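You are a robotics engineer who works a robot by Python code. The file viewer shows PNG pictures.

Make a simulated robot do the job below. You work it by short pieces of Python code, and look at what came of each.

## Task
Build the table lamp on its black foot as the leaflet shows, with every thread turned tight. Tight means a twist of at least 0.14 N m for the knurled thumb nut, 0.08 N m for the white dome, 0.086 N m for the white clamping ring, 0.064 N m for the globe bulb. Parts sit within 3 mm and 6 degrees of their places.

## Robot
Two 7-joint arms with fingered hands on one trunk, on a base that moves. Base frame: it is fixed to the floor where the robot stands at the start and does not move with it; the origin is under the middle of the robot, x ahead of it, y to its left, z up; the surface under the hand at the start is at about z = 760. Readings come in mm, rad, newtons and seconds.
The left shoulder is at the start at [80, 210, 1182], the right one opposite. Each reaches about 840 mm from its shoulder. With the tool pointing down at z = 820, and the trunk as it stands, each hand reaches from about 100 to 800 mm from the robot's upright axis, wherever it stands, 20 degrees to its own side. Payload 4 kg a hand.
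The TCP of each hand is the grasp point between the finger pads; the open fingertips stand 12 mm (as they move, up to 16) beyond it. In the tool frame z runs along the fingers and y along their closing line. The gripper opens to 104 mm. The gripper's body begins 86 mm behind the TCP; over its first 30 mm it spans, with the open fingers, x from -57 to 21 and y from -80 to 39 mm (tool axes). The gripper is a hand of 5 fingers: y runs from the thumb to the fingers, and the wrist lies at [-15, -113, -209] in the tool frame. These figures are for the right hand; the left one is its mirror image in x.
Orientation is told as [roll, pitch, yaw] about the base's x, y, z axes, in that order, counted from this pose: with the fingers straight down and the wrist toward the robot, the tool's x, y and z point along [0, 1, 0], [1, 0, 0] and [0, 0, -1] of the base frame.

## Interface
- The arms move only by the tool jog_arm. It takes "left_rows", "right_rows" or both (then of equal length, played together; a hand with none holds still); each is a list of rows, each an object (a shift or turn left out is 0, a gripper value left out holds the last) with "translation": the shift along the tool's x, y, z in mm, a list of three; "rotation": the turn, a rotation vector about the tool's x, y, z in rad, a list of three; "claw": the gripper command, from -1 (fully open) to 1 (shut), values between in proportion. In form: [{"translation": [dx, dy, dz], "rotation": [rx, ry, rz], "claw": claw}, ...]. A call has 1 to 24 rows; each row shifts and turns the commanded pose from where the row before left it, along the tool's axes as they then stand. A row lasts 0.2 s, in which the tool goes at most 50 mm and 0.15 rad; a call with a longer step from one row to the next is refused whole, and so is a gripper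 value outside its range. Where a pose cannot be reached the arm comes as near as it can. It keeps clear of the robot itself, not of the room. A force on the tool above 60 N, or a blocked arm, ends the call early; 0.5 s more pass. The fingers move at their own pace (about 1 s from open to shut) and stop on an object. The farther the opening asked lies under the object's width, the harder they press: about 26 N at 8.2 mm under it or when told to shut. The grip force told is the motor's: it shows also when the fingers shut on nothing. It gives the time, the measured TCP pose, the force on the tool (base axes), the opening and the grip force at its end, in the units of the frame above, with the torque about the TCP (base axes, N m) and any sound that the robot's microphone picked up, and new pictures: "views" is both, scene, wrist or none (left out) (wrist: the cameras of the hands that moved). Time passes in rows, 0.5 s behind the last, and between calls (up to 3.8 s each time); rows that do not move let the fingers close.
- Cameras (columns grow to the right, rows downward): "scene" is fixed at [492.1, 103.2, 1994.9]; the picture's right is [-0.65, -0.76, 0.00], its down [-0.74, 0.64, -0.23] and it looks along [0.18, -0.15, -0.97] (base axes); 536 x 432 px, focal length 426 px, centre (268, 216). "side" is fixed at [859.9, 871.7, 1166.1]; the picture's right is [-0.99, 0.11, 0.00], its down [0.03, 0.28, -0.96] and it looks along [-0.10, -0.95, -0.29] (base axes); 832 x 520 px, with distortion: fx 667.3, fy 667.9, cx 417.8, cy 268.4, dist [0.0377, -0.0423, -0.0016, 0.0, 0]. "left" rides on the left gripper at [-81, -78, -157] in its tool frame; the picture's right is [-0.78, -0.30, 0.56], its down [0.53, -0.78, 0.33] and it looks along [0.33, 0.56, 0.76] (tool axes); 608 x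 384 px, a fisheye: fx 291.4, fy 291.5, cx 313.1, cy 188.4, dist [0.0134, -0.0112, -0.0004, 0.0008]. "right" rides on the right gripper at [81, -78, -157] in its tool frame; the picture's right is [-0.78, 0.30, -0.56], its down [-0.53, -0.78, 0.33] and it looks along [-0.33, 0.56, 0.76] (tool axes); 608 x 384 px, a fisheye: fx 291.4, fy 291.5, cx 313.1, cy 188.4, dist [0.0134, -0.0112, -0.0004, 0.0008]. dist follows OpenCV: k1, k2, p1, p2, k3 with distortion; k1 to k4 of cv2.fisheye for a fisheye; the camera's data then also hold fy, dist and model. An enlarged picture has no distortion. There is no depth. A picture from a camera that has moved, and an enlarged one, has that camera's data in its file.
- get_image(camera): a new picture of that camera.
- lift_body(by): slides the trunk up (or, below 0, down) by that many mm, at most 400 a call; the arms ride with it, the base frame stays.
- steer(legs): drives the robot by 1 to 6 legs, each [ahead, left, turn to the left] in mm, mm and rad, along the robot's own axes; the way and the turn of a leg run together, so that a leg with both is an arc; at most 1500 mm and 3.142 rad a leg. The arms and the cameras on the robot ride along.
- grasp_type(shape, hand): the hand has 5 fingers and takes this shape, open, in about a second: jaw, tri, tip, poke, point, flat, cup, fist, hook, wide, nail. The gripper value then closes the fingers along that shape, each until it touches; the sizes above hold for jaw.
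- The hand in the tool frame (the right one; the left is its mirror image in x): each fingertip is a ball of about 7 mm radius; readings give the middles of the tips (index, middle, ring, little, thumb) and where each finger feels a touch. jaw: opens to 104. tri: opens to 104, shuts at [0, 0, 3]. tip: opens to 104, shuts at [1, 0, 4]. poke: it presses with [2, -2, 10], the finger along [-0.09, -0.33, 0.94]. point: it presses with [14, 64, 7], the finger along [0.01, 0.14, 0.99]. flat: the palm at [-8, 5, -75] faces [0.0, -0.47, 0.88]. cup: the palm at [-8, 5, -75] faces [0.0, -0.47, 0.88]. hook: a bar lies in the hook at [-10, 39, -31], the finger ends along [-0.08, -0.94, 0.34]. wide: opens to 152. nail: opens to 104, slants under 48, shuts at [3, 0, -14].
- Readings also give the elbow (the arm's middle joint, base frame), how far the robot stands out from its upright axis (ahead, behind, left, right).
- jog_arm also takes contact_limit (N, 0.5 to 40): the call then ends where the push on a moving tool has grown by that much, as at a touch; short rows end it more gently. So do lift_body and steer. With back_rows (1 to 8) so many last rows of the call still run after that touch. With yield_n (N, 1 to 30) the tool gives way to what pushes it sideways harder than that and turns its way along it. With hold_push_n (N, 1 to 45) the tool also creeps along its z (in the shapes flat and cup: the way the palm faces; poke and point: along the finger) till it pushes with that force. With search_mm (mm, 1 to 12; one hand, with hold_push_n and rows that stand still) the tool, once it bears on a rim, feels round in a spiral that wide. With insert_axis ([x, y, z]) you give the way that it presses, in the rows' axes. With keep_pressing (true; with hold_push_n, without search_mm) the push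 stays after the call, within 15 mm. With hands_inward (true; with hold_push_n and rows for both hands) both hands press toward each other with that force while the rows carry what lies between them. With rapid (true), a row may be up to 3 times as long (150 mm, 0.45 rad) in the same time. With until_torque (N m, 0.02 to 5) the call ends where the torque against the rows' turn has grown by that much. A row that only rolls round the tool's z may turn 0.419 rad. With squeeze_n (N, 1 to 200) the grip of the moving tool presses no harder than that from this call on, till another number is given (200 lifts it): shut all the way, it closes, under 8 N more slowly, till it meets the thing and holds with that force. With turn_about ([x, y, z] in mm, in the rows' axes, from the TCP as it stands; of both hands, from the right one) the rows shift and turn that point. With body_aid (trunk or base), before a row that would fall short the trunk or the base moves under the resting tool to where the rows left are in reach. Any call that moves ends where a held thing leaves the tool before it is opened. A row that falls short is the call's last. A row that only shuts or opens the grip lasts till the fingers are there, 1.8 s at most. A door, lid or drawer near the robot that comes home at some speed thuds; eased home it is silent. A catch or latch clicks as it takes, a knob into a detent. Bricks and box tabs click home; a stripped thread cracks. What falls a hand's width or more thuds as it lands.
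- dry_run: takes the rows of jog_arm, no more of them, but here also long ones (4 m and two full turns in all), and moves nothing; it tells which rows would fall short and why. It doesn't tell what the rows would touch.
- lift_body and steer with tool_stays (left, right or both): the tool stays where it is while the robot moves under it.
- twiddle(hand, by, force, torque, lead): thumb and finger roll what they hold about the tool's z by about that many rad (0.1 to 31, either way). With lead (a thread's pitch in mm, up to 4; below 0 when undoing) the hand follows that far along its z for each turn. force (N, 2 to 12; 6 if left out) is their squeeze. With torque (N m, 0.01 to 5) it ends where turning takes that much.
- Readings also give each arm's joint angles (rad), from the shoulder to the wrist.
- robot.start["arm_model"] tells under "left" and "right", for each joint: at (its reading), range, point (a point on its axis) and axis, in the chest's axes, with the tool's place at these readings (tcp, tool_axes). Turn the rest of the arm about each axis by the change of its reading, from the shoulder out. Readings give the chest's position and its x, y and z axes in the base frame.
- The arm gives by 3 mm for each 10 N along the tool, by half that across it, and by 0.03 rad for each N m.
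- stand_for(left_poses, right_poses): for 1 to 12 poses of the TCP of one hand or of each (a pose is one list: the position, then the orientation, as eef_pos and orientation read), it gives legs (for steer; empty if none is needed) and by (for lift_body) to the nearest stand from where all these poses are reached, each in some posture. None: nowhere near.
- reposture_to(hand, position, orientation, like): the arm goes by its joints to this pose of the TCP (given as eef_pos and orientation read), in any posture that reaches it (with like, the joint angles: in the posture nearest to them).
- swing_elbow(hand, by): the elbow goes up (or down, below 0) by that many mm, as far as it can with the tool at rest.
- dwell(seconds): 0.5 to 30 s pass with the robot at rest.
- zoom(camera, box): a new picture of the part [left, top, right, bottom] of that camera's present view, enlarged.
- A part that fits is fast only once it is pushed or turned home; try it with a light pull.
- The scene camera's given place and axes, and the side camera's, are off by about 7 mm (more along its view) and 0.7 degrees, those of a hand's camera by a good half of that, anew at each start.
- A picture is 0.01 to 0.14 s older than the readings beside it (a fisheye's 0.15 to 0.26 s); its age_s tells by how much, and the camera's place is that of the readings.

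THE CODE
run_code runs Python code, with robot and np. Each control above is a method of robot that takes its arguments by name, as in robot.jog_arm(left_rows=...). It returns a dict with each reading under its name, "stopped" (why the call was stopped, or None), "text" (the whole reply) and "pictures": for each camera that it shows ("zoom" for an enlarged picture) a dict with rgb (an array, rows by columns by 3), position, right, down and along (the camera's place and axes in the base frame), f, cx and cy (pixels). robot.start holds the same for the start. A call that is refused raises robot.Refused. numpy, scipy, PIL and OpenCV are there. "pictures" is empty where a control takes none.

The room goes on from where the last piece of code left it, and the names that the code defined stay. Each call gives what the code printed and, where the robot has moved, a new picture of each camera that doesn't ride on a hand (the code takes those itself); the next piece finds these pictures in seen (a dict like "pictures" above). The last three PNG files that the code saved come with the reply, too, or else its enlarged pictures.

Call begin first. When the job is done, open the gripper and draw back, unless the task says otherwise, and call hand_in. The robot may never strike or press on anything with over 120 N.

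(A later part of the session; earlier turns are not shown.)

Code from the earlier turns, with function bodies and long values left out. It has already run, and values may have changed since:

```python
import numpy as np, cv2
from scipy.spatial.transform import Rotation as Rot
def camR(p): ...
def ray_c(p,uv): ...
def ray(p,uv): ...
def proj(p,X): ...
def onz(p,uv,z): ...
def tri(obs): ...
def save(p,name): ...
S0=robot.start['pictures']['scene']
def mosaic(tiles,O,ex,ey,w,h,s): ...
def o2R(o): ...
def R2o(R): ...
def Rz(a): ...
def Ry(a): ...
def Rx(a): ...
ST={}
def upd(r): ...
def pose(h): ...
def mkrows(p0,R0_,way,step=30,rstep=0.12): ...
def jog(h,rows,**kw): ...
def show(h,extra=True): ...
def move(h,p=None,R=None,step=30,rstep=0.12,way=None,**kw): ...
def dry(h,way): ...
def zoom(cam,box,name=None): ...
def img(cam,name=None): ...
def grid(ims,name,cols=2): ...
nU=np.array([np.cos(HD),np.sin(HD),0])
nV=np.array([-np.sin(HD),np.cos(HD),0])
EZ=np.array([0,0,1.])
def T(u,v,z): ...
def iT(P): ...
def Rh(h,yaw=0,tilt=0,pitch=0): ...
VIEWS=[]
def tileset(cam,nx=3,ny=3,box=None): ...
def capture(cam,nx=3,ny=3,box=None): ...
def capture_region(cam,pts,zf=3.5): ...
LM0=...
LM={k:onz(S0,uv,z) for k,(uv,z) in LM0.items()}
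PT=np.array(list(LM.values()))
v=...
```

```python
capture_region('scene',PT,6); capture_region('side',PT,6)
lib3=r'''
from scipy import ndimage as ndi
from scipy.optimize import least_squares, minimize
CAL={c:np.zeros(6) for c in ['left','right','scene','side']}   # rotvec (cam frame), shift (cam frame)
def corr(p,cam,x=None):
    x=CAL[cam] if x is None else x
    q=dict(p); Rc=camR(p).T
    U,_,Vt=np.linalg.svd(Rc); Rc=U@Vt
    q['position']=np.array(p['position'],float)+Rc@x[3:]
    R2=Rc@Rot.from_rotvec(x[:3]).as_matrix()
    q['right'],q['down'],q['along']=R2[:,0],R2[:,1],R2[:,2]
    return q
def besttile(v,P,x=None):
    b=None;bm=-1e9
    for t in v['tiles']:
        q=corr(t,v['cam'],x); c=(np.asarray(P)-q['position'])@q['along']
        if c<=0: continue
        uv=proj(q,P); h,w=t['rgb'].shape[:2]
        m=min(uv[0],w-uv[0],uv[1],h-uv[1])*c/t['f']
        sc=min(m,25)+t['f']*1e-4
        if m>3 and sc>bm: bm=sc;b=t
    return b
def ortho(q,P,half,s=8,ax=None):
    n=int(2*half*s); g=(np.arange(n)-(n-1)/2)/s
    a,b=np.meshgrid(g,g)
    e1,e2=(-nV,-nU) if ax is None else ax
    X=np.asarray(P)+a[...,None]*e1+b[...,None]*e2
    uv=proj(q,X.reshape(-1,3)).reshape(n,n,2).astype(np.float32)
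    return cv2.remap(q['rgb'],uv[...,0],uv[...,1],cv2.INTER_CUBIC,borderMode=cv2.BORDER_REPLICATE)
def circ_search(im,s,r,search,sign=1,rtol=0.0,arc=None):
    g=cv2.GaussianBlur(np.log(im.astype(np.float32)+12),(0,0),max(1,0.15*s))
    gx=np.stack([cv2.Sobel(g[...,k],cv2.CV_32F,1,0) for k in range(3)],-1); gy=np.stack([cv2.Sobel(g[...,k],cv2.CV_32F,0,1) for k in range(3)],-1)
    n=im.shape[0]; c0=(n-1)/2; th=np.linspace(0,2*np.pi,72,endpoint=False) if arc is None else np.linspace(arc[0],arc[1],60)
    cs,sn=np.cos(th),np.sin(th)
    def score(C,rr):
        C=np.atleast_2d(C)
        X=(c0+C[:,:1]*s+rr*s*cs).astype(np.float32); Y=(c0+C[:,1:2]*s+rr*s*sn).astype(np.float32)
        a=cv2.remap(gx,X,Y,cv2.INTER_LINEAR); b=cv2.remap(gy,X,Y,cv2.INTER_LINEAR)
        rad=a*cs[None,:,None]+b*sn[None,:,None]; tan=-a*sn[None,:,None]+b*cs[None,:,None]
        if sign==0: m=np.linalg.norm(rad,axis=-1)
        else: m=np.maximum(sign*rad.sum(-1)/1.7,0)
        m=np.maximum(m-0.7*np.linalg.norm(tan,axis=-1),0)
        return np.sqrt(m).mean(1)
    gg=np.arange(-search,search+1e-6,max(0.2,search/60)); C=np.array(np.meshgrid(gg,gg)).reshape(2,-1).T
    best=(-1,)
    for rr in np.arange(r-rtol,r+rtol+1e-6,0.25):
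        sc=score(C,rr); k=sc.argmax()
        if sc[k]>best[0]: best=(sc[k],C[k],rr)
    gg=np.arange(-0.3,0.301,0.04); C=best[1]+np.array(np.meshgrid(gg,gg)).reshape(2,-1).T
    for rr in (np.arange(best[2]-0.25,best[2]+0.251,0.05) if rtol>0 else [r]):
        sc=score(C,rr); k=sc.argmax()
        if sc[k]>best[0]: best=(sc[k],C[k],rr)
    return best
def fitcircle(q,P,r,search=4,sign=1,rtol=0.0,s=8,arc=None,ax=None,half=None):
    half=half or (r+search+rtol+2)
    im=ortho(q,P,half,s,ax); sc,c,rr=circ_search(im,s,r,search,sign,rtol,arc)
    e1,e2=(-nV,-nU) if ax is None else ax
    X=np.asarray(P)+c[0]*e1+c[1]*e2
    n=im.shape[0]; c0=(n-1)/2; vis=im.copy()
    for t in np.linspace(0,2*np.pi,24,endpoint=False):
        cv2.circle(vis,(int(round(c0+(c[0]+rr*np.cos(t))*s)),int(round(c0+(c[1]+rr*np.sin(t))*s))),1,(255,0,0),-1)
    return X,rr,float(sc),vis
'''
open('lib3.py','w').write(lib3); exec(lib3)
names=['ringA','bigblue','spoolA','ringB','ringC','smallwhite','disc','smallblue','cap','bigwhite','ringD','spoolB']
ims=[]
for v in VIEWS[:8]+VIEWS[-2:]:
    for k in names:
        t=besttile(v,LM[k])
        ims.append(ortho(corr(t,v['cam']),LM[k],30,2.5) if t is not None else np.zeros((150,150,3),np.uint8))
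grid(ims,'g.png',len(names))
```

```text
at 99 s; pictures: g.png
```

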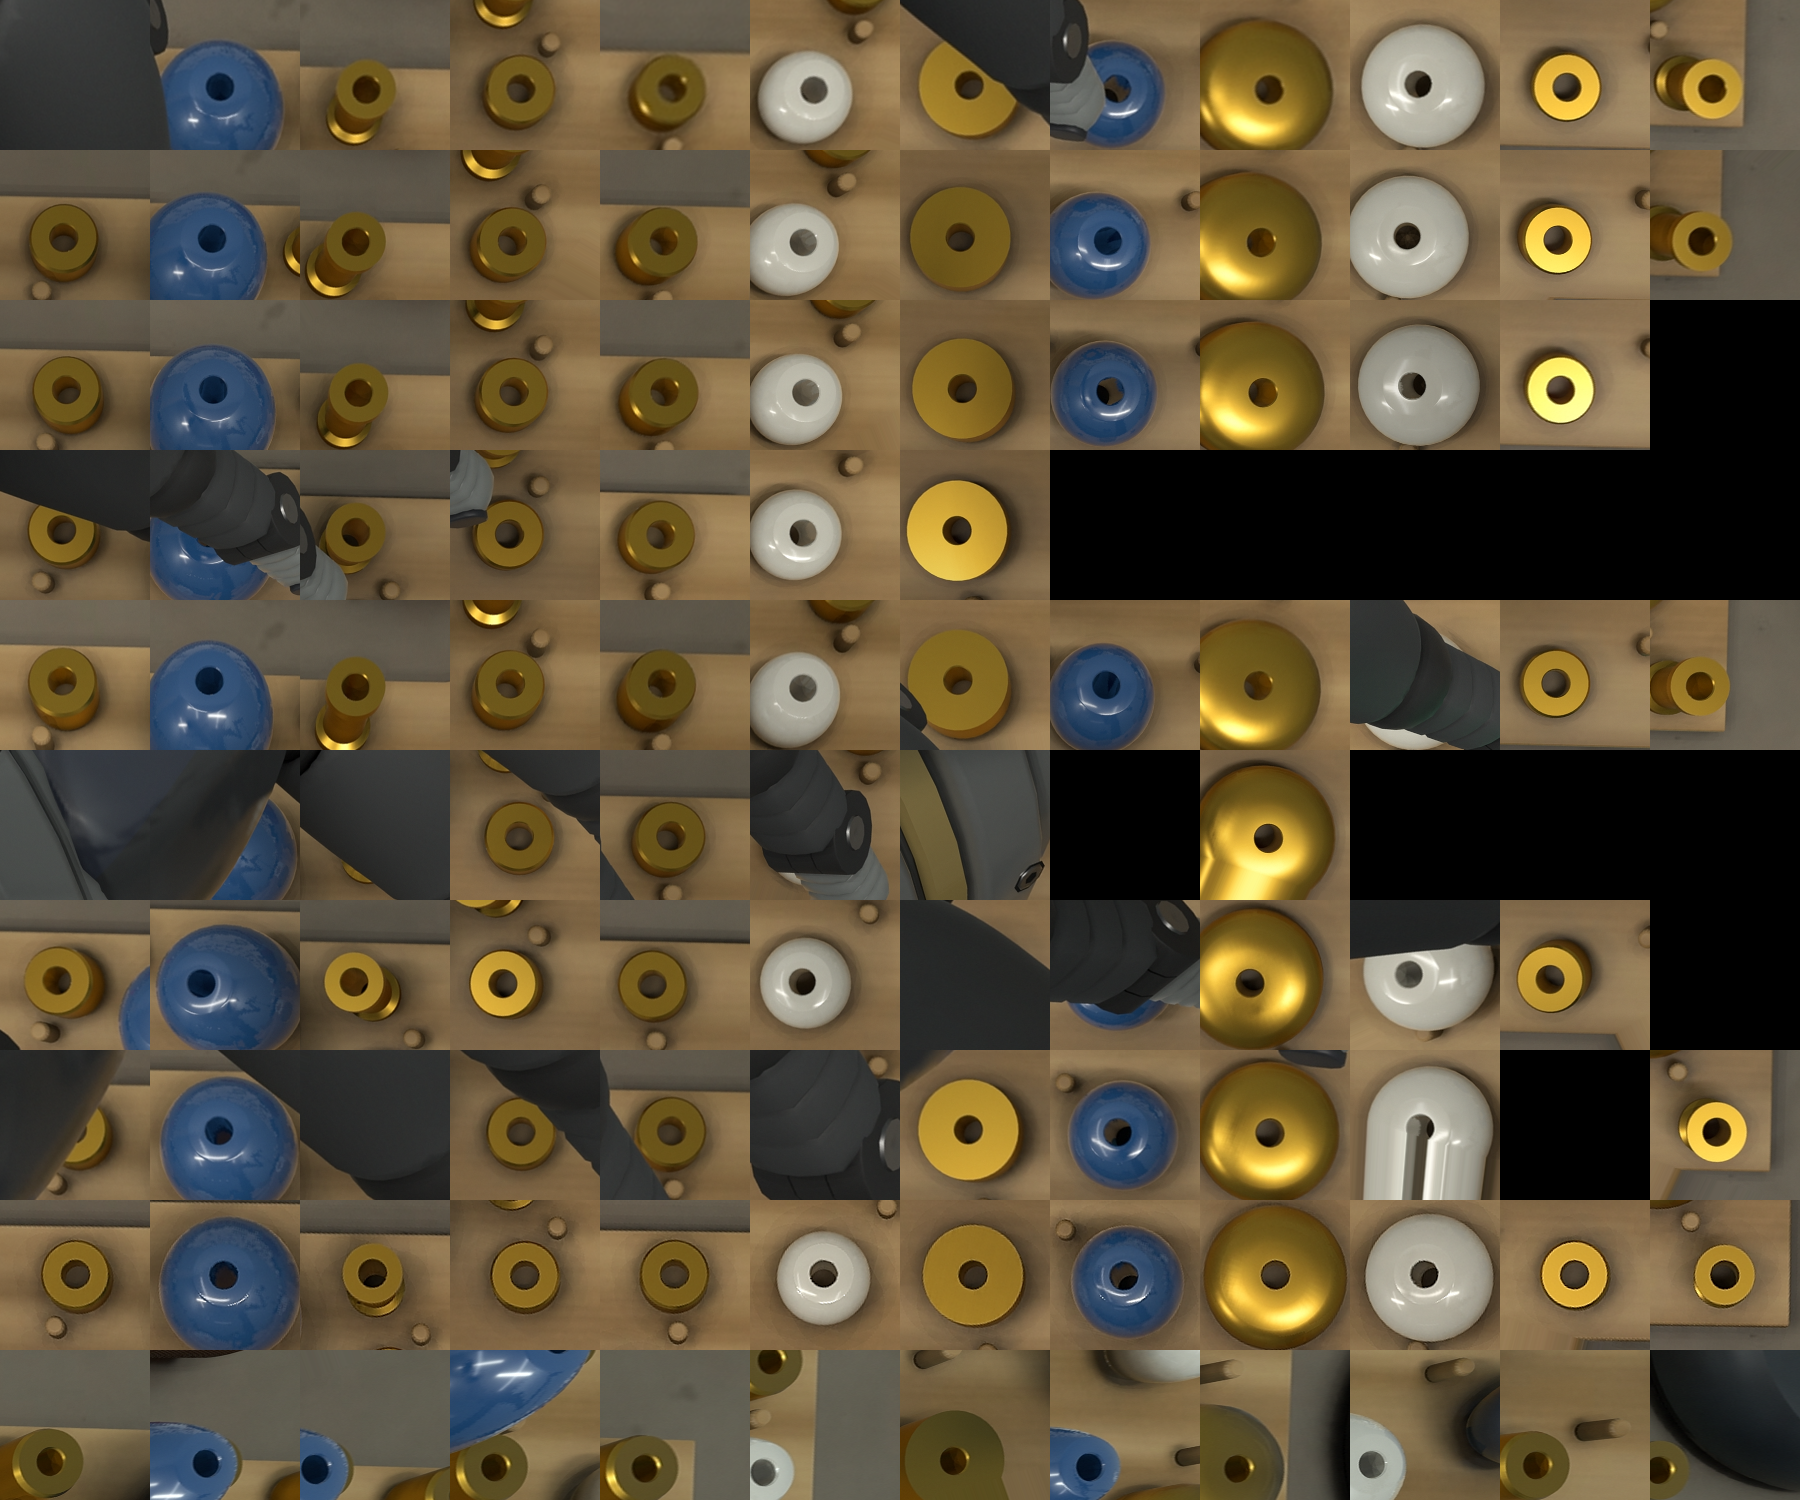

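```python
RAD={k:5.7 for k in names}
def collect(keys,search,shift=None,thr=0.0):
    OBS=[];ims=[]
    for vi,v in enumerate(VIEWS):
        for k in keys:
            P=LM[k]+(shift.get(v['cam'],0) if shift else 0)
            t=besttile(v,P)
            if t is None: ims.append(np.zeros((100,100,3),np.uint8)); continue
            q=corr(t,v['cam'])
            X,rr,sc,vis=fitcircle(q,P,RAD[k],search,sign=SGN.get(k,1),s=6)
            vis=cv2.resize(vis,(100,100),interpolation=cv2.INTER_AREA); cv2.putText(vis,'%.2f'%sc,(2,12),0,0.4,(0,255,0) if sc>thr else (255,0,0))
            ims.append(vis)
            if sc>thr: OBS.append((vi,k,t,proj(q,X),sc))
    return OBS,ims
SGN={}
for k in names: LM[k]=LM[k]-5*nU+3*nV
OBS,ims=collect(names,10,{'side':-10*nU+16*nV},0.35)
grid(ims,'g.png',len(names)); print(len(OBS))
```

```text
133
at 99 s; pictures: g.png
```

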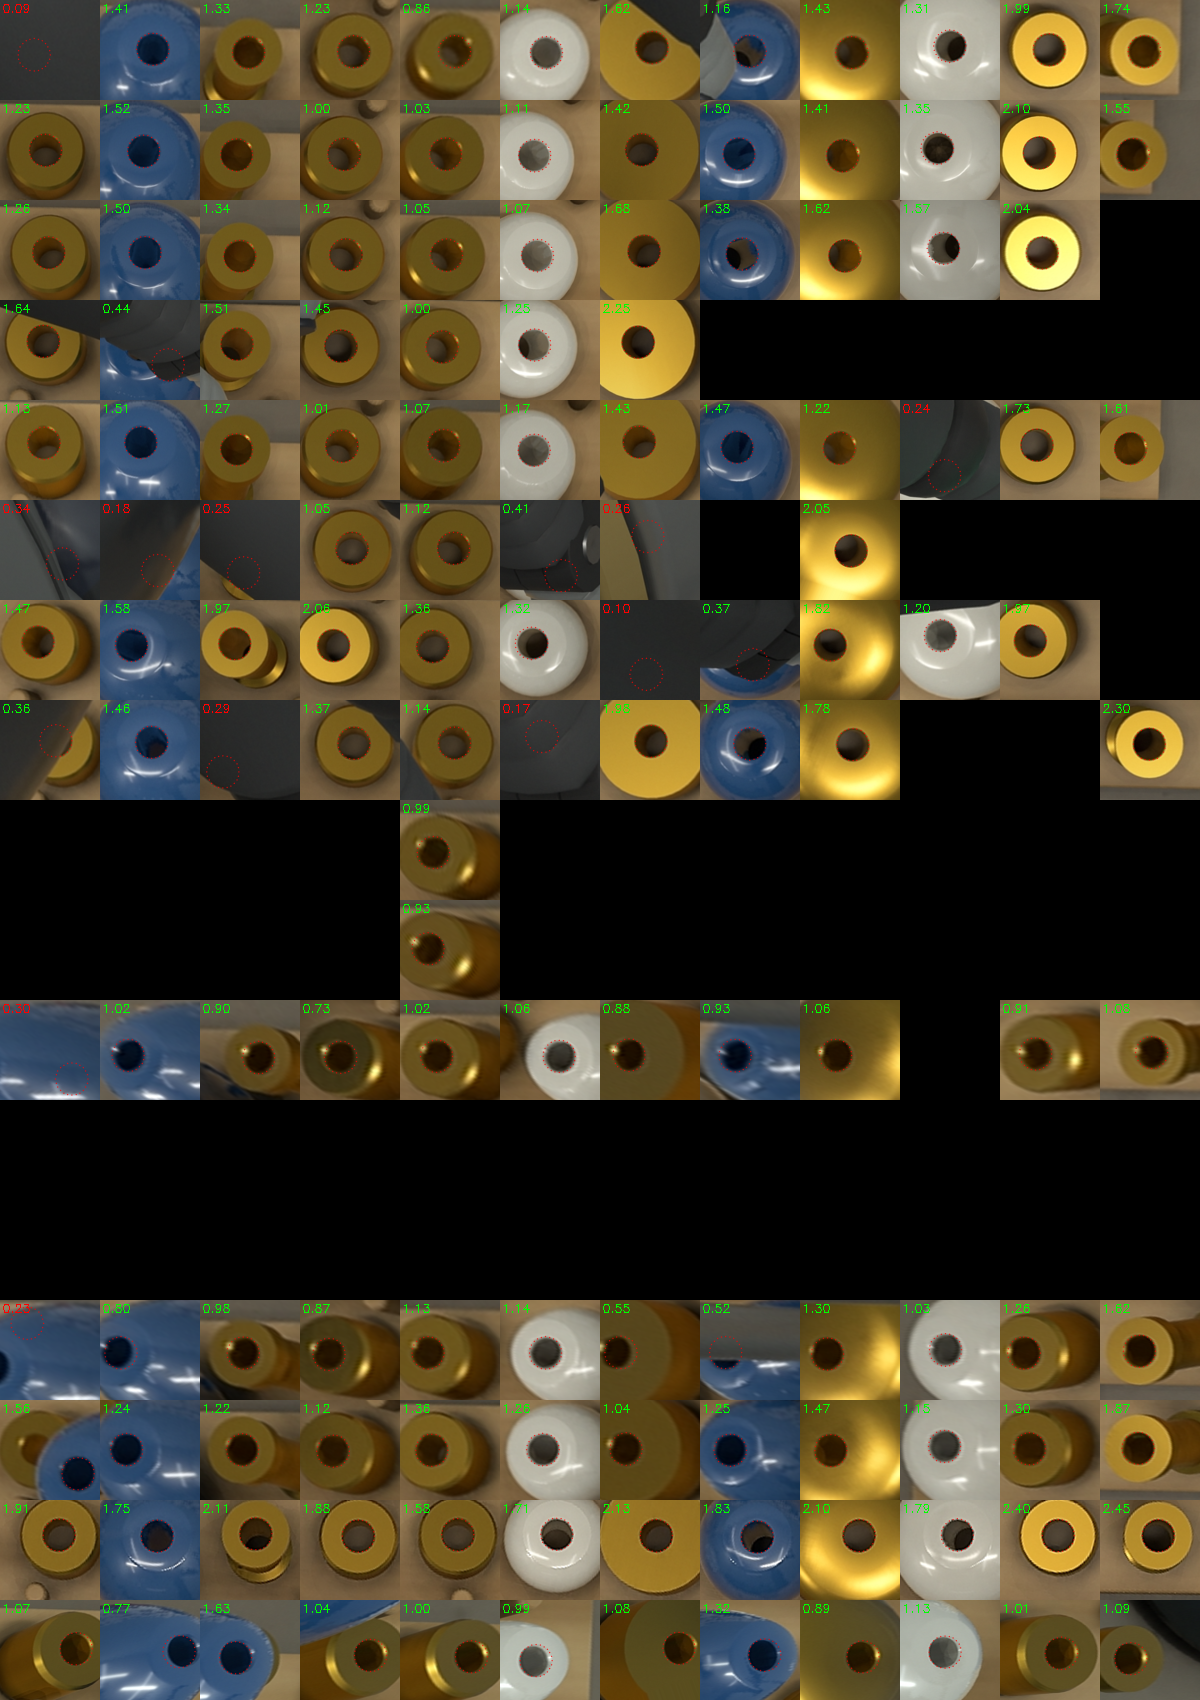

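```python
def bundle(OBS,verbose=True):
    keys=sorted(set(o[1] for o in OBS)); cams=['left','right','scene','side']
    nv=len(VIEWS)
    pre=[]
    for vi,k,t,uv,sc in OBS:
        Rc=camR(t).T; U,_,Vt=np.linalg.svd(Rc); Rc=U@Vt
        pre.append((vi,keys.index(k),cams.index(VIEWS[vi]['cam']),Rc,np.array(t['position']),ray_c(t,uv)[0]))
    VI=np.array([p[0] for p in pre]);KI=np.array([p[1] for p in pre]);CI=np.array([p[2] for p in pre])
    RC=np.array([p[3] for p in pre]);PO=np.array([p[4] for p in pre]);DD=np.array([p[5] for p in pre])
    hand=np.array([v['cam'] in('left','right') for v in VIEWS])
    def parts(x): return x[:24].reshape(4,6),x[24:24+6*nv].reshape(nv,6),x[24+6*nv:].reshape(-1,3)
    def res(x):
        c,w,X=parts(x); xx=c[CI]+w[VI]
        o=PO+np.einsum('nij,nj->ni',RC,xx[:,3:]); d=np.einsum('nij,nj->ni',RC,Rot.from_rotvec(xx[:,:3]).apply(DD))
        e=X[KI]-o; e=e-(e*d).sum(1)[:,None]*d
        return e
    def f(x):
        c,w,X=parts(x); e=res(x)/0.12
        nrm=np.linalg.norm(e,axis=1,keepdims=True); e=e*np.sqrt(2*np.log1p(nrm**2/4)*2/(nrm**2+1e-12))
        pw=w/np.where(hand[:,None],np.array([.0015]*3+[.4]*3),1e-5)
        pc=c/np.array([[.006]*3+[4]*3]*2+[[.012]*3+[8]*3]*2)
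        return np.r_[e.ravel(),pw.ravel(),pc.ravel()]
    x0=np.r_[np.concatenate([CAL[c] for c in cams]),np.zeros(6*nv),np.concatenate([LM[k] for k in keys])]
    sc=np.r_[np.tile([.002]*3+[1]*3,4),np.tile([.002]*3+[1]*3,nv),np.ones(3*len(keys))]
    def f0(x):
        c,w,X=parts(x); r=f(x); n=3*len(OBS); r[:n]=res(x).ravel()/1.0; return r
    s=least_squares(f0,x0,x_scale=sc,loss='soft_l1',max_nfev=60); s=least_squares(f,s.x,x_scale=sc,max_nfev=60)
    c,w,X=parts(s.x)
    for i,cn in enumerate(cams): CAL[cn]=c[i].copy()
    for i,k in enumerate(keys): LM[k]=X[i].copy()
    e=np.linalg.norm(res(s.x),axis=1)
    if verbose:
        for cn in cams: print(cn,np.round(CAL[cn][:3],4),np.round(CAL[cn][3:],2))
        print('res med',np.median(e).round(3),'n>0.5',(e>0.5).sum(),'view rot rms',w[hand,:3].std().round(4),'pos',w[hand,3:].std().round(2))
        for k in keys: print(k,iT(LM[k]).round(2))
    return w,e
w,e=bundle([o for o in OBS if o[4]>0.7])
ims=[]
for v in VIEWS[7:]:
    for k in ['shaft','rodtop','nut','shade','socket','clamp','knob','dome']:
        t=besttile(v,LM[k])
        ims.append(ortho(corr(t,v['cam']),LM[k],40,2.5) if t is not None else np.zeros((200,200,3),np.uint8))
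grid(ims,'g.png',8)
```

```text
left [-0.005  -0.0087 -0.0015] [-1.21  2.14 -7.31]
right [ 0.0009 -0.0001 -0.0002] [ 0.22  1.7  -6.57]
scene [-0.0026  0.0018  0.0021] [-7.6  8.3 -6.7]
side [ 0.0008 -0.0056 -0.0103] [-1.21 -4.74  1.91]
res med 0.069 n>0.5 3 view rot rms 0.0008 pos 0.26
bigblue [651.7  436.54 826.22]
bigwhite [525.7  509.15 800.66]
cap [527.87 300.73 789.71]
disc [605.47 518.52 786.29]
ringA [672.9  503.71 784.35]
ringB [630.22 373.46 784.42]
ringC [671.17 286.59 784.57]
ringD [478.84 401.79 784.86]
smallblue [550.13 411.25 814.68]
smallwhite [619.08 310.8  794.78]
spoolA [670.21 379.22 800.41]
spoolB [470.26 274.64 800.98]
at 99 s; pictures: g.png
```

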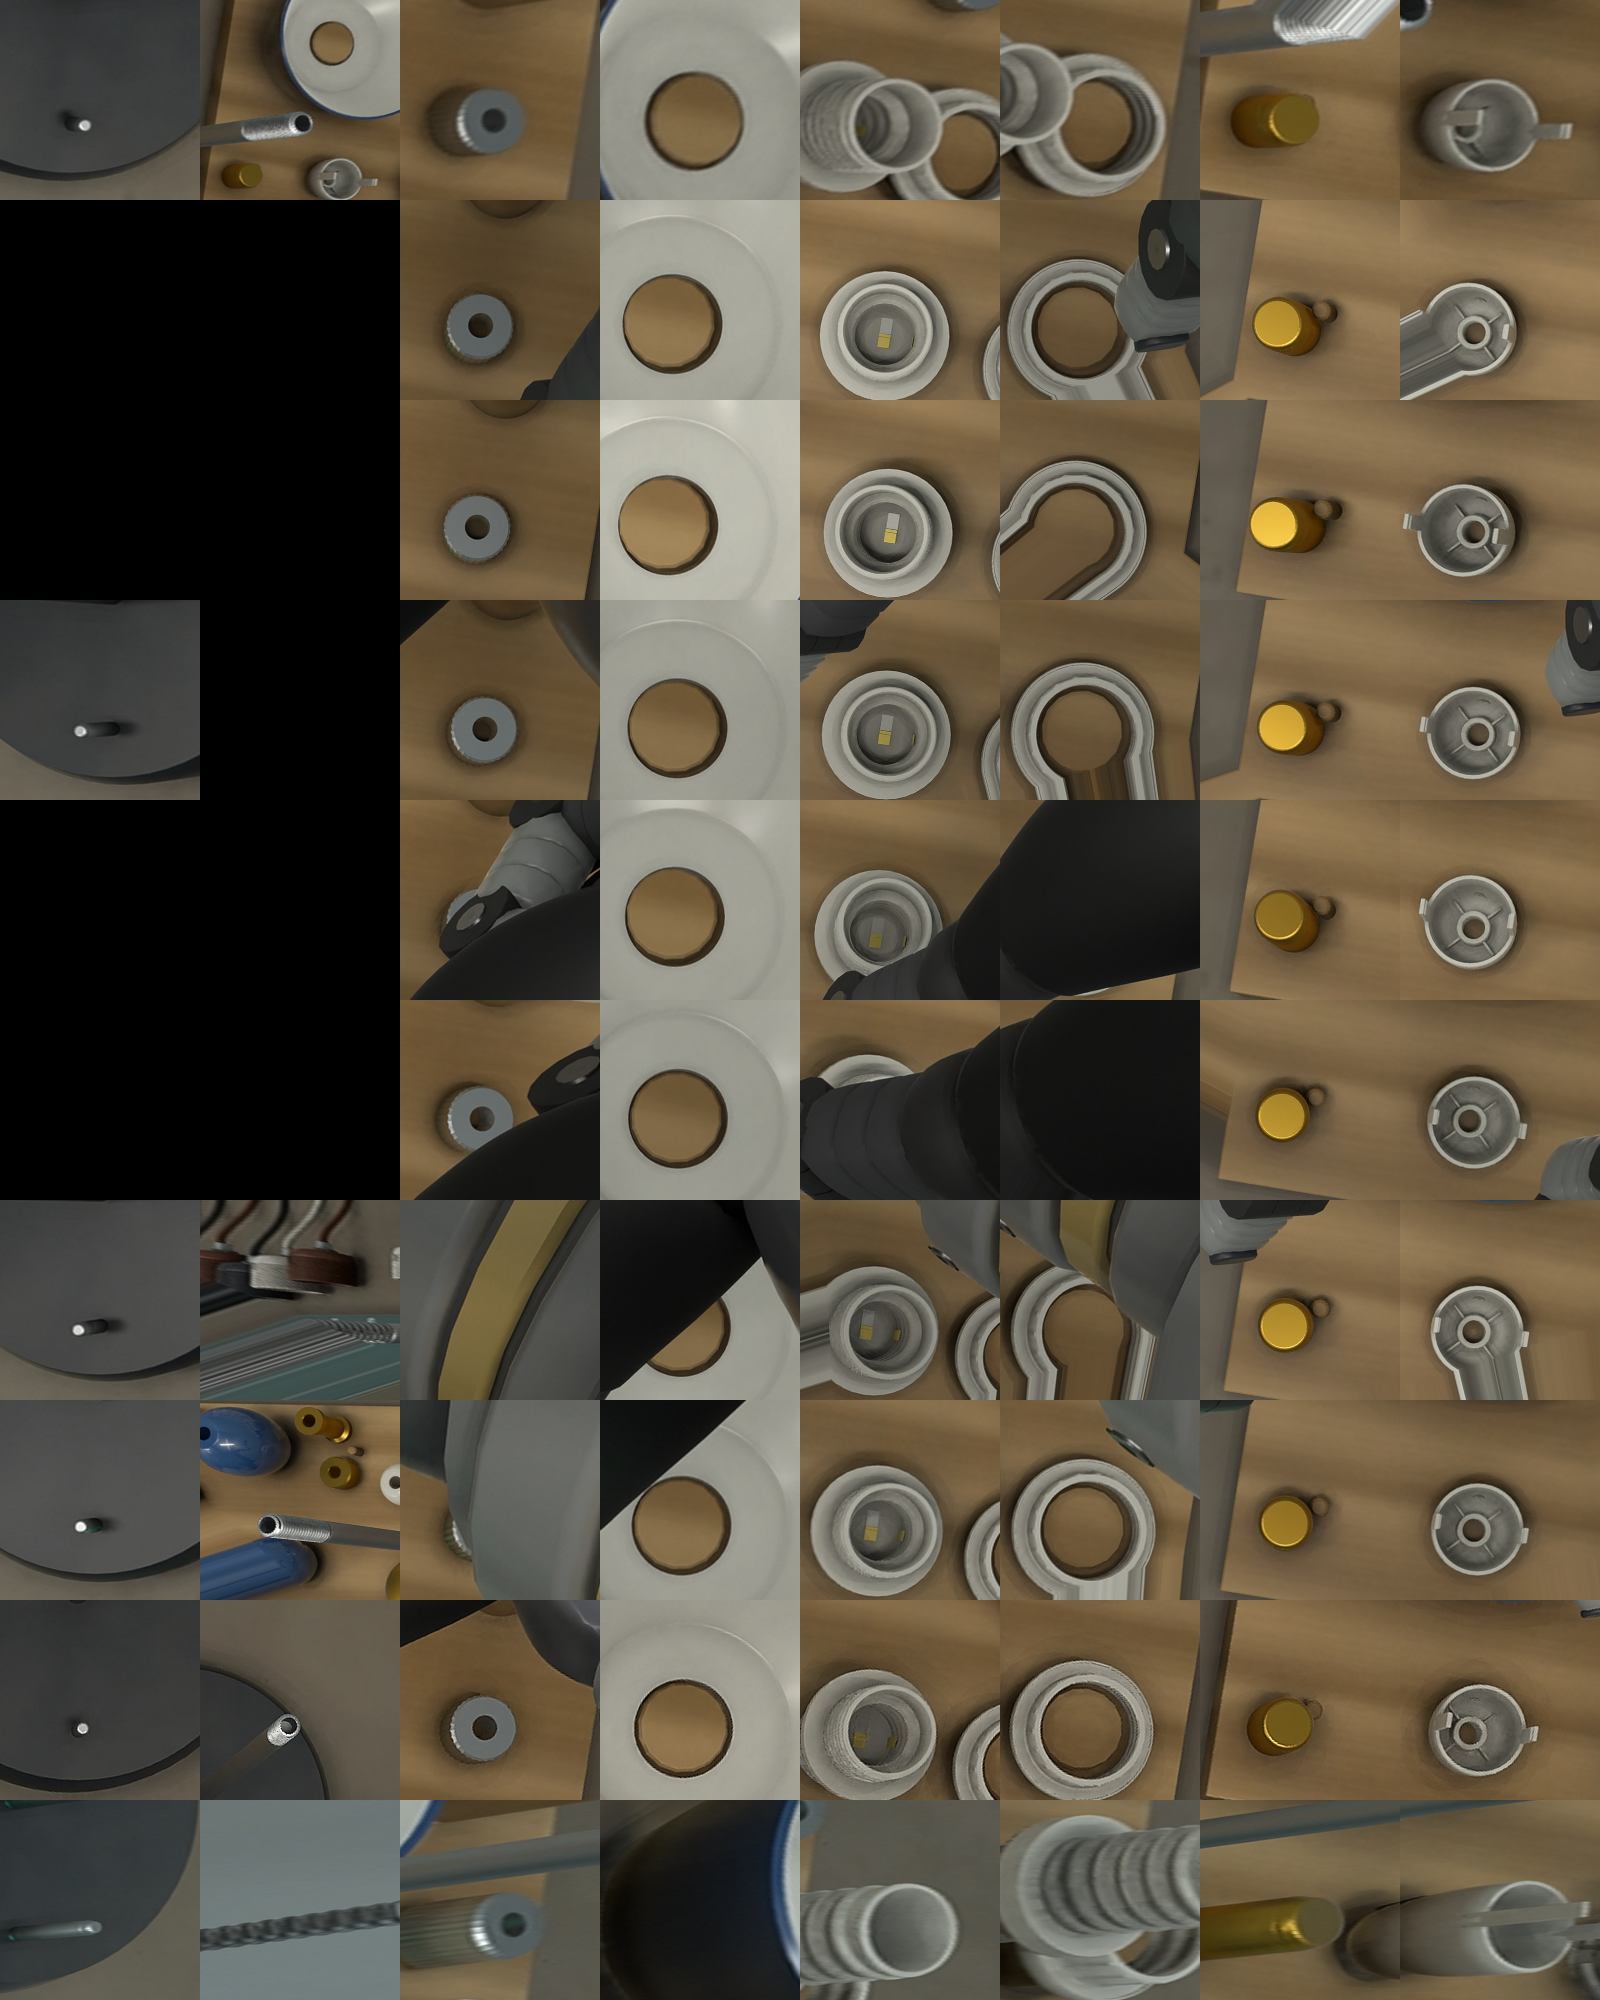

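```python
n2=['shaft','rodtop','nut','shade','knob','dome','socket']
for k in n2+['clamp']: LM[k]=LM[k]-10.5*nU+7*nV
LM['rodtop'][2]=1059; LM['shaft'][2]=796; LM['nut'][2]=785; LM['shade'][2]=776; LM['knob'][2]=792; LM['dome'][2]=780; LM['socket'][2]=820
RAD.update(shaft=2.2,rodtop=3.6,nut=5.0,shade=19.7,knob=9.2,dome=4.4,socket=16.6); SGN.update(shaft=-1,knob=0)
OB2,ims=collect(n2,6,None,0.7)
grid(ims,'g.png',len(n2)*2)
w,e=bundle([o for o in OBS if o[4]>0.7]+OB2)
```

```text
left [-0.0044 -0.0095 -0.0018] [-0.49  2.64 -5.95]
right [ 0.0016 -0.0013 -0.0008] [ 1.95  3.23 -4.6 ]
scene [-0.0023  0.0006  0.0014] [-5.92  8.16 -6.23]
side [-0.0002 -0.007  -0.009 ] [-0.34 -4.25  1.92]
res med 0.083 n>0.5 4 view rot rms 0.001 pos 0.43
bigblue [652.31 436.28 824.49]
bigwhite [526.15 508.88 798.9 ]
cap [528.49 300.24 787.69]
disc [605.98 518.31 784.62]
dome [ 536.55 -194.83  778.27]
knob [ 539.89 -117.04  789.17]
nut [ 590.48 -366.67  782.22]
ringA [673.49 503.54 782.68]
ringB [630.88 373.14 782.59]
ringC [671.96 286.18 782.69]
ringD [479.34 401.4  782.88]
rodtop [ 548.16  120.74 1057.83]
shade [ 656.82 -202.1   775.19]
shaft [491.55 120.73 794.53]
smallblue [550.65 410.9  812.84]
smallwhite [619.78 310.38 792.89]
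socket [ 527.26 -285.48  814.68]
spoolA [670.89 378.93 798.66]
spoolB [470.83 274.06 798.88]
at 99 s; pictures: g.png
```

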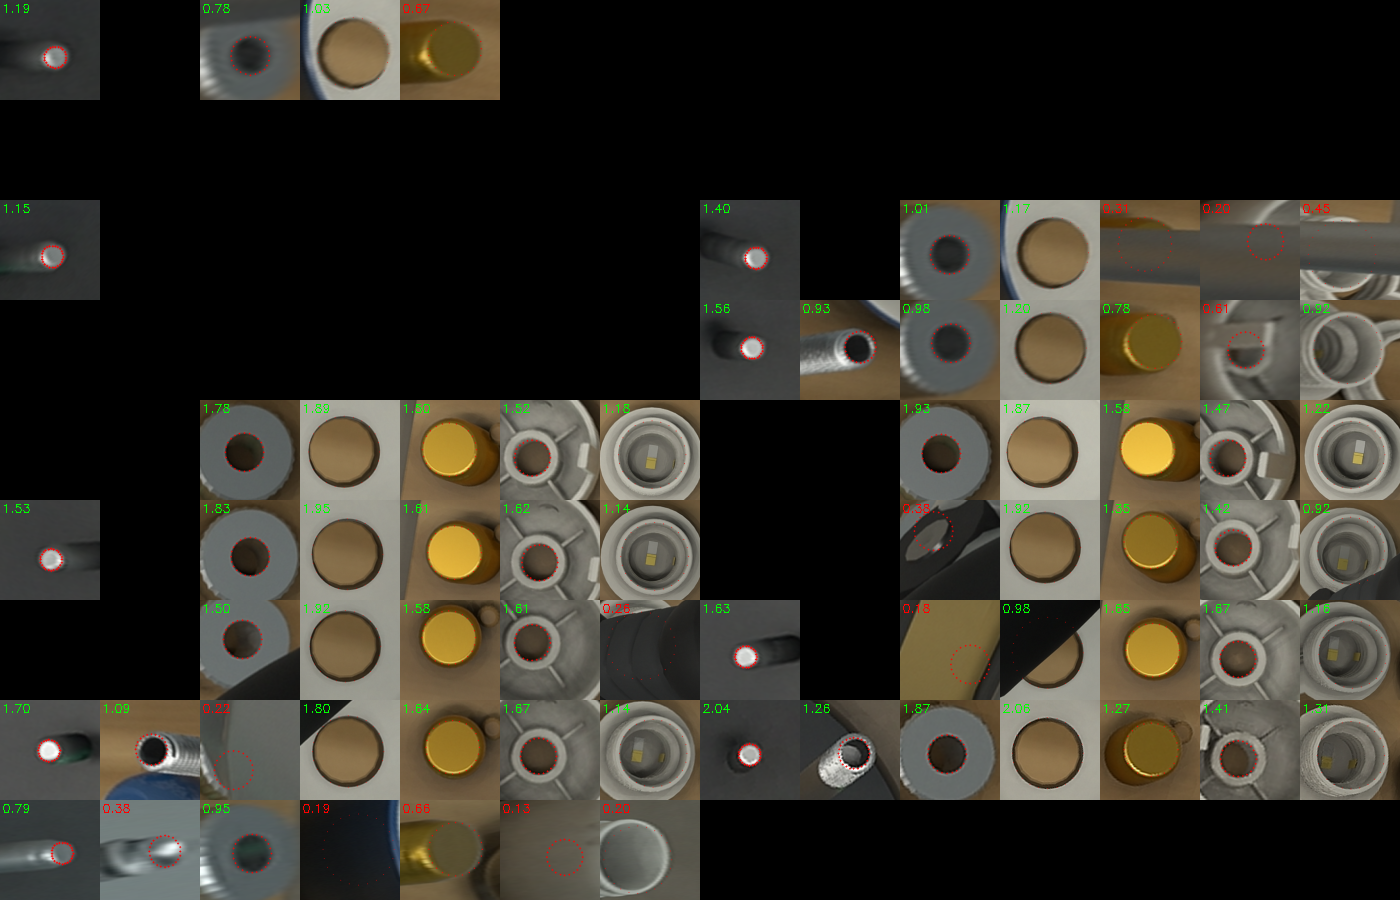

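```python
import pickle
def planmap(cam,u0,u1,v0,v1,z,s=3,zf=4):
    full=corr(img(cam),cam)
    us,vs=np.meshgrid(np.arange(u1,u0,-1/s),np.arange(v1,v0,-1/s),indexing='ij')
    X=us[...,None]*nU+vs[...,None]*nV+z*EZ
    uv=proj(full,X.reshape(-1,3)); b=[max(0,uv[:,0].min()),max(0,uv[:,1].min()),min(full['rgb'].shape[1],uv[:,0].max()),min(full['rgb'].shape[0],uv[:,1].max())]
    q=corr(zoom(cam,b),cam); uv=proj(q,X.reshape(-1,3)).reshape(us.shape+(2,)).astype(np.float32)
    im=cv2.remap(q['rgb'],uv[...,0],uv[...,1],cv2.INTER_CUBIC)
    for u in range(int(np.ceil(u0/20)*20),int(u1),20):
        y=int((u1-u)*s); cv2.line(im,(0,y),(10,y),(255,255,255),1); cv2.putText(im,str(u),(12,y+4),0,0.4,(255,255,255))
    for v in range(int(np.ceil(v0/20)*20),int(v1),20):
        x=int((v1-v)*s); cv2.line(im,(x,0),(x,10),(255,255,255),1); cv2.putText(im,str(v),(x-12,22),0,0.4,(255,255,255))
    return im
save(planmap('scene',440,720,230,640,780),'z1.png')
def zoomat(cam,P,half,full=None):
    full=corr(full if full is not None else img(cam),cam); uv=proj(full,P); d=np.linalg.norm(np.asarray(P)-full['position'])
    H,W=full['rgb'].shape[:2]; hh=half*full['f']/d; ww=hh*(1 if cam in('left','right') else W/H)
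    b=[max(0,uv[0]-ww),max(0,uv[1]-hh),min(W,uv[0]+ww),min(H,uv[1]+hh)]
    return corr(zoom(cam,b),cam)
def elev(q,P,half,s=6,ticks=True):
    d=np.asarray(P)-q['position']; d[2]=0; d/=np.linalg.norm(d); e1=np.cross(d,EZ)
    im=ortho(q,P,half,s,(e1,-EZ)); n=im.shape[0]; c0=(n-1)/2
    if ticks:
        for z in range(int(np.ceil((P[2]-half)/5)*5),int(P[2]+half)+1,5):
            y=int(round(c0-(z-P[2])*s)); cv2.line(im,(0,y),(10 if z%10==0 else 5,y),(255,255,0),1); cv2.line(im,(int(c0)-2,y),(int(c0)+2,y),(255,0,0),1)
            if z%10==0: cv2.putText(im,str(z),(12,y+4),0,0.4,(255,255,0))
        for x in range(-int(half//5)*5,int(half)+1,5):
            xx=int(round(c0+x*s)); cv2.line(im,(xx,n-1),(xx,n-(12 if x%10==0 else 6)),(255,255,0),1)
            if x%10==0: cv2.putText(im,str(x),(xx-8,n-15),0,0.4,(255,255,0))
    return im
ims=[]
for k in ['cap','spoolB','disc','bigblue','bigwhite','smallwhite','ringD','shaft','rodtop','knob','dome','socket']:
    P=LM[k].copy(); P[2]={'bigblue':800,'rodtop':1045,'socket':795}.get(k,787)
    ims.append(elev(zoomat('side',P,45),P,35,6))
grid(ims,'g.png',4)
```

```text
at 114 s; pictures: z1.png, g.png
```

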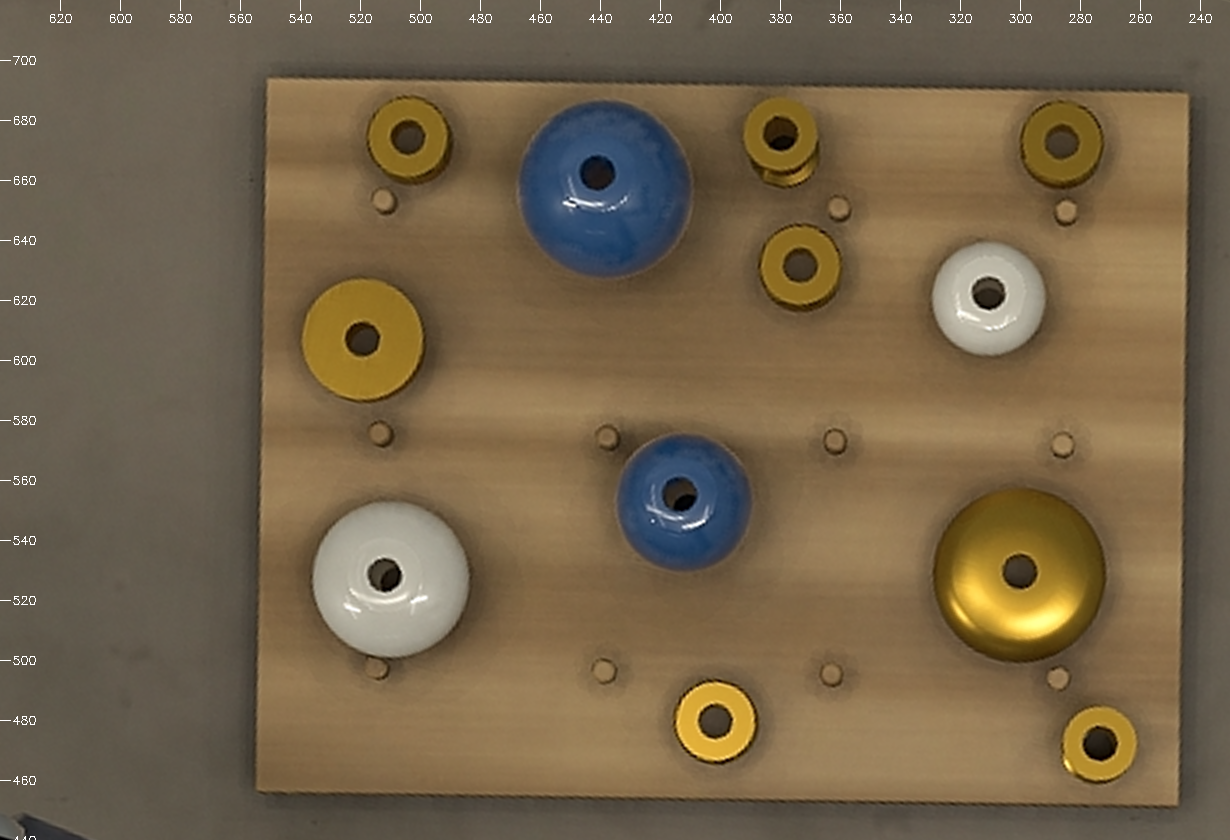

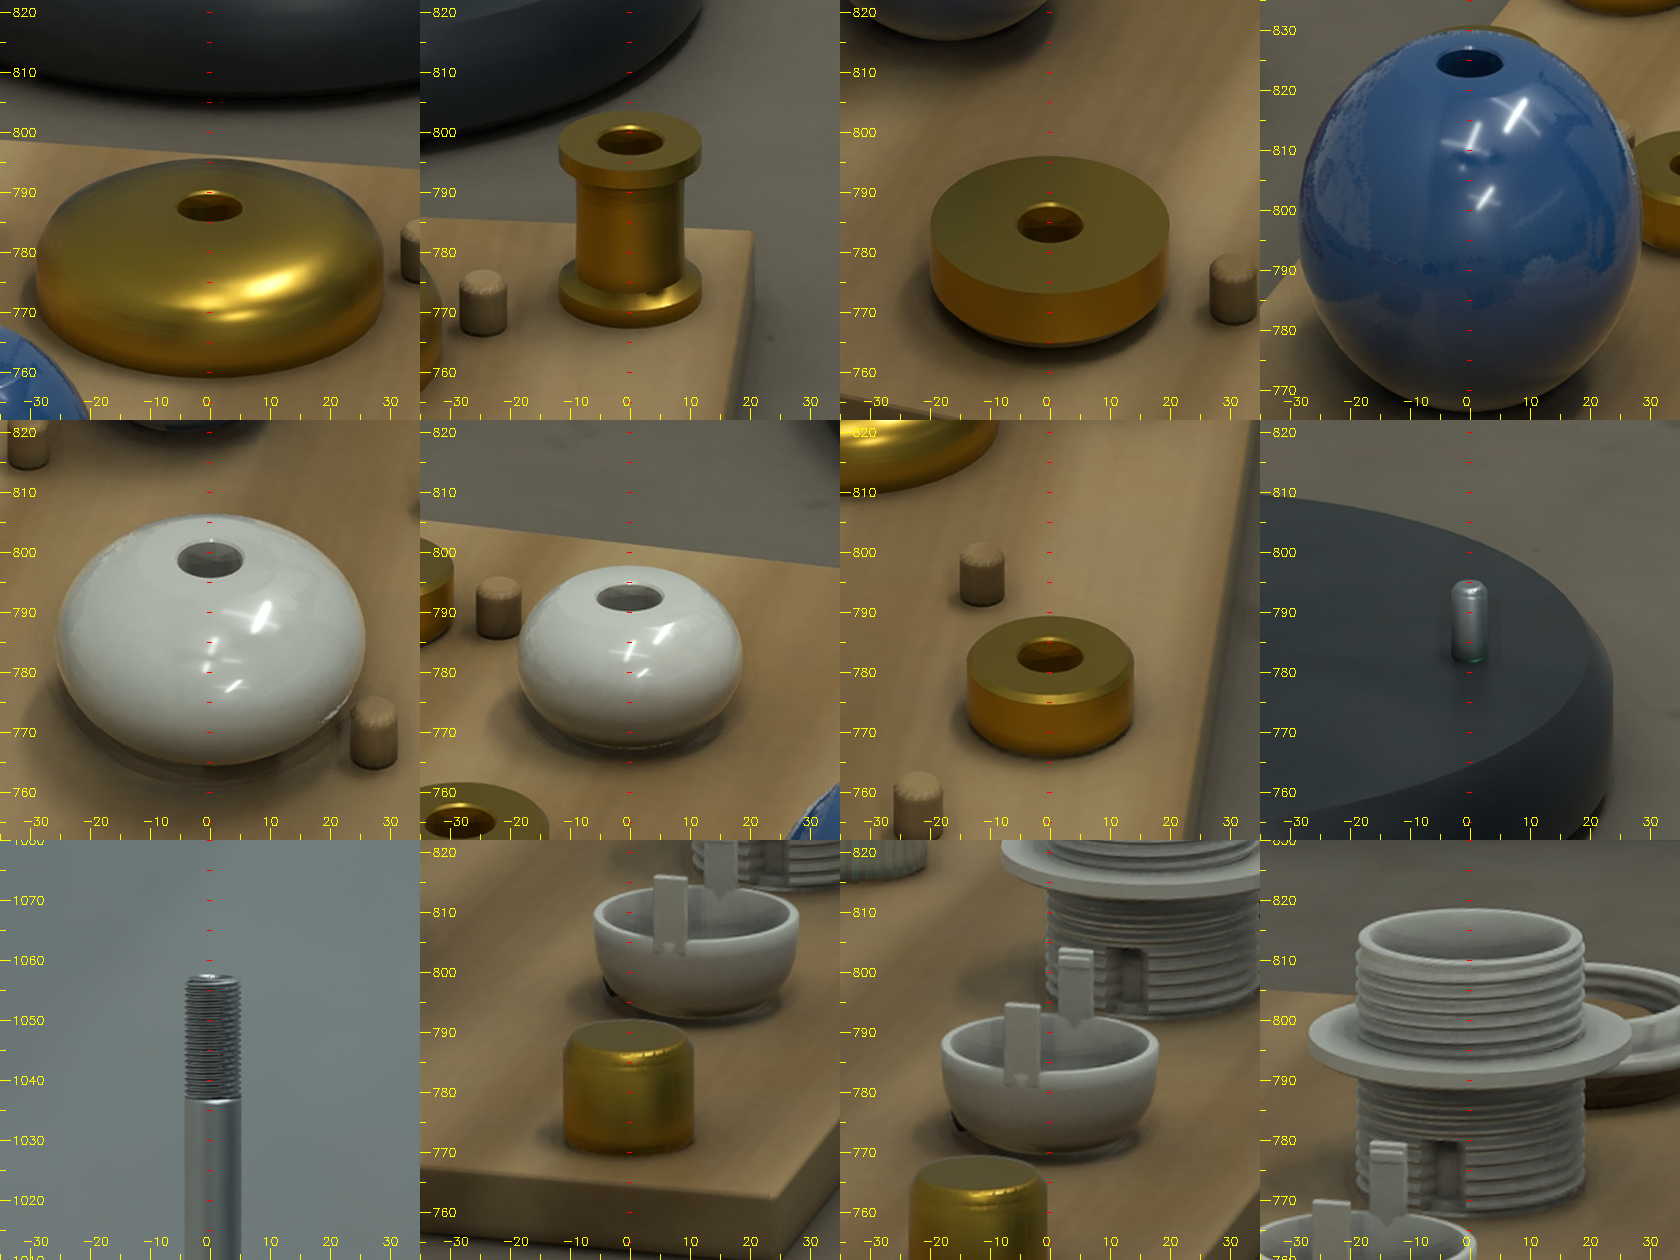

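```python
pickle.dump((CAL,LM),open('cal.pkl','wb'))
def claw_for(w): return float(np.clip(1-2*w/104,-1,1))
def tips(h):
    p,R=pose(h); return p+np.array(ST[h+'_fingertips'])@R.T
R=Rh('left',-52,30); P=LM['cap'].copy(); P[2]=830
print(dry('left',[(T(560,420,1000),R),(P,R),(P-50*EZ,R)]))
move('left',way=[(T(560,420,1000),R),(P,R)])
jog('left',[{'claw':claw_for(68)}]); show('left'); print(iT(pose('left')[0]),ST['left_fingertips'],iT(ST['left_elbow']),ST['left_joint angles'])
a=zoomat('side',P,90); b=zoomat('left',LM['cap'],70)
for q in(a,b):
    im=q['rgb'].copy()
    for t in tips('left')[[0,4]]:
        uv=proj(q,t); rr=7*q['f']/((t-q['position'])@q['along']); cv2.circle(im,tuple(int(x) for x in uv),int(rr),(255,0,0),1)
    q['rgb']=im
grid([a,b],'g.png')
```

```text
every row is in reach
left fingertips at the last pose, as now bent (base frame): [[617.0, -13.0, 779.0], [635.0, 55.0, 817.0], [652.0, 61.0, 816.0], [664.0, 65.0, 816.0], [592.0, 102.0, 780.0]]
left pos [604.8  44.5 830.7] ori [-0.521  0.005 -1.354] F [-0.4, 0.7, 1.0] T [0.01, 0.01, 0.03] open 69.0 gf 0.1
[526.59323537 300.77043482 830.7       ] [[0.3, 39.9, 3.3], [9.9, -4.7, -47.3], [24.3, -7.1, -54.8], [36.0, -8.6, -61.1], [-0.3, -40.8, 3.2]] [ 252.58351281  404.19152522 1010.9       ] [0.623, 0.508, -0.494, 1.03, 1.03, -1.6, -0.955]
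at 125 s; pictures: scene, side, g.png
```

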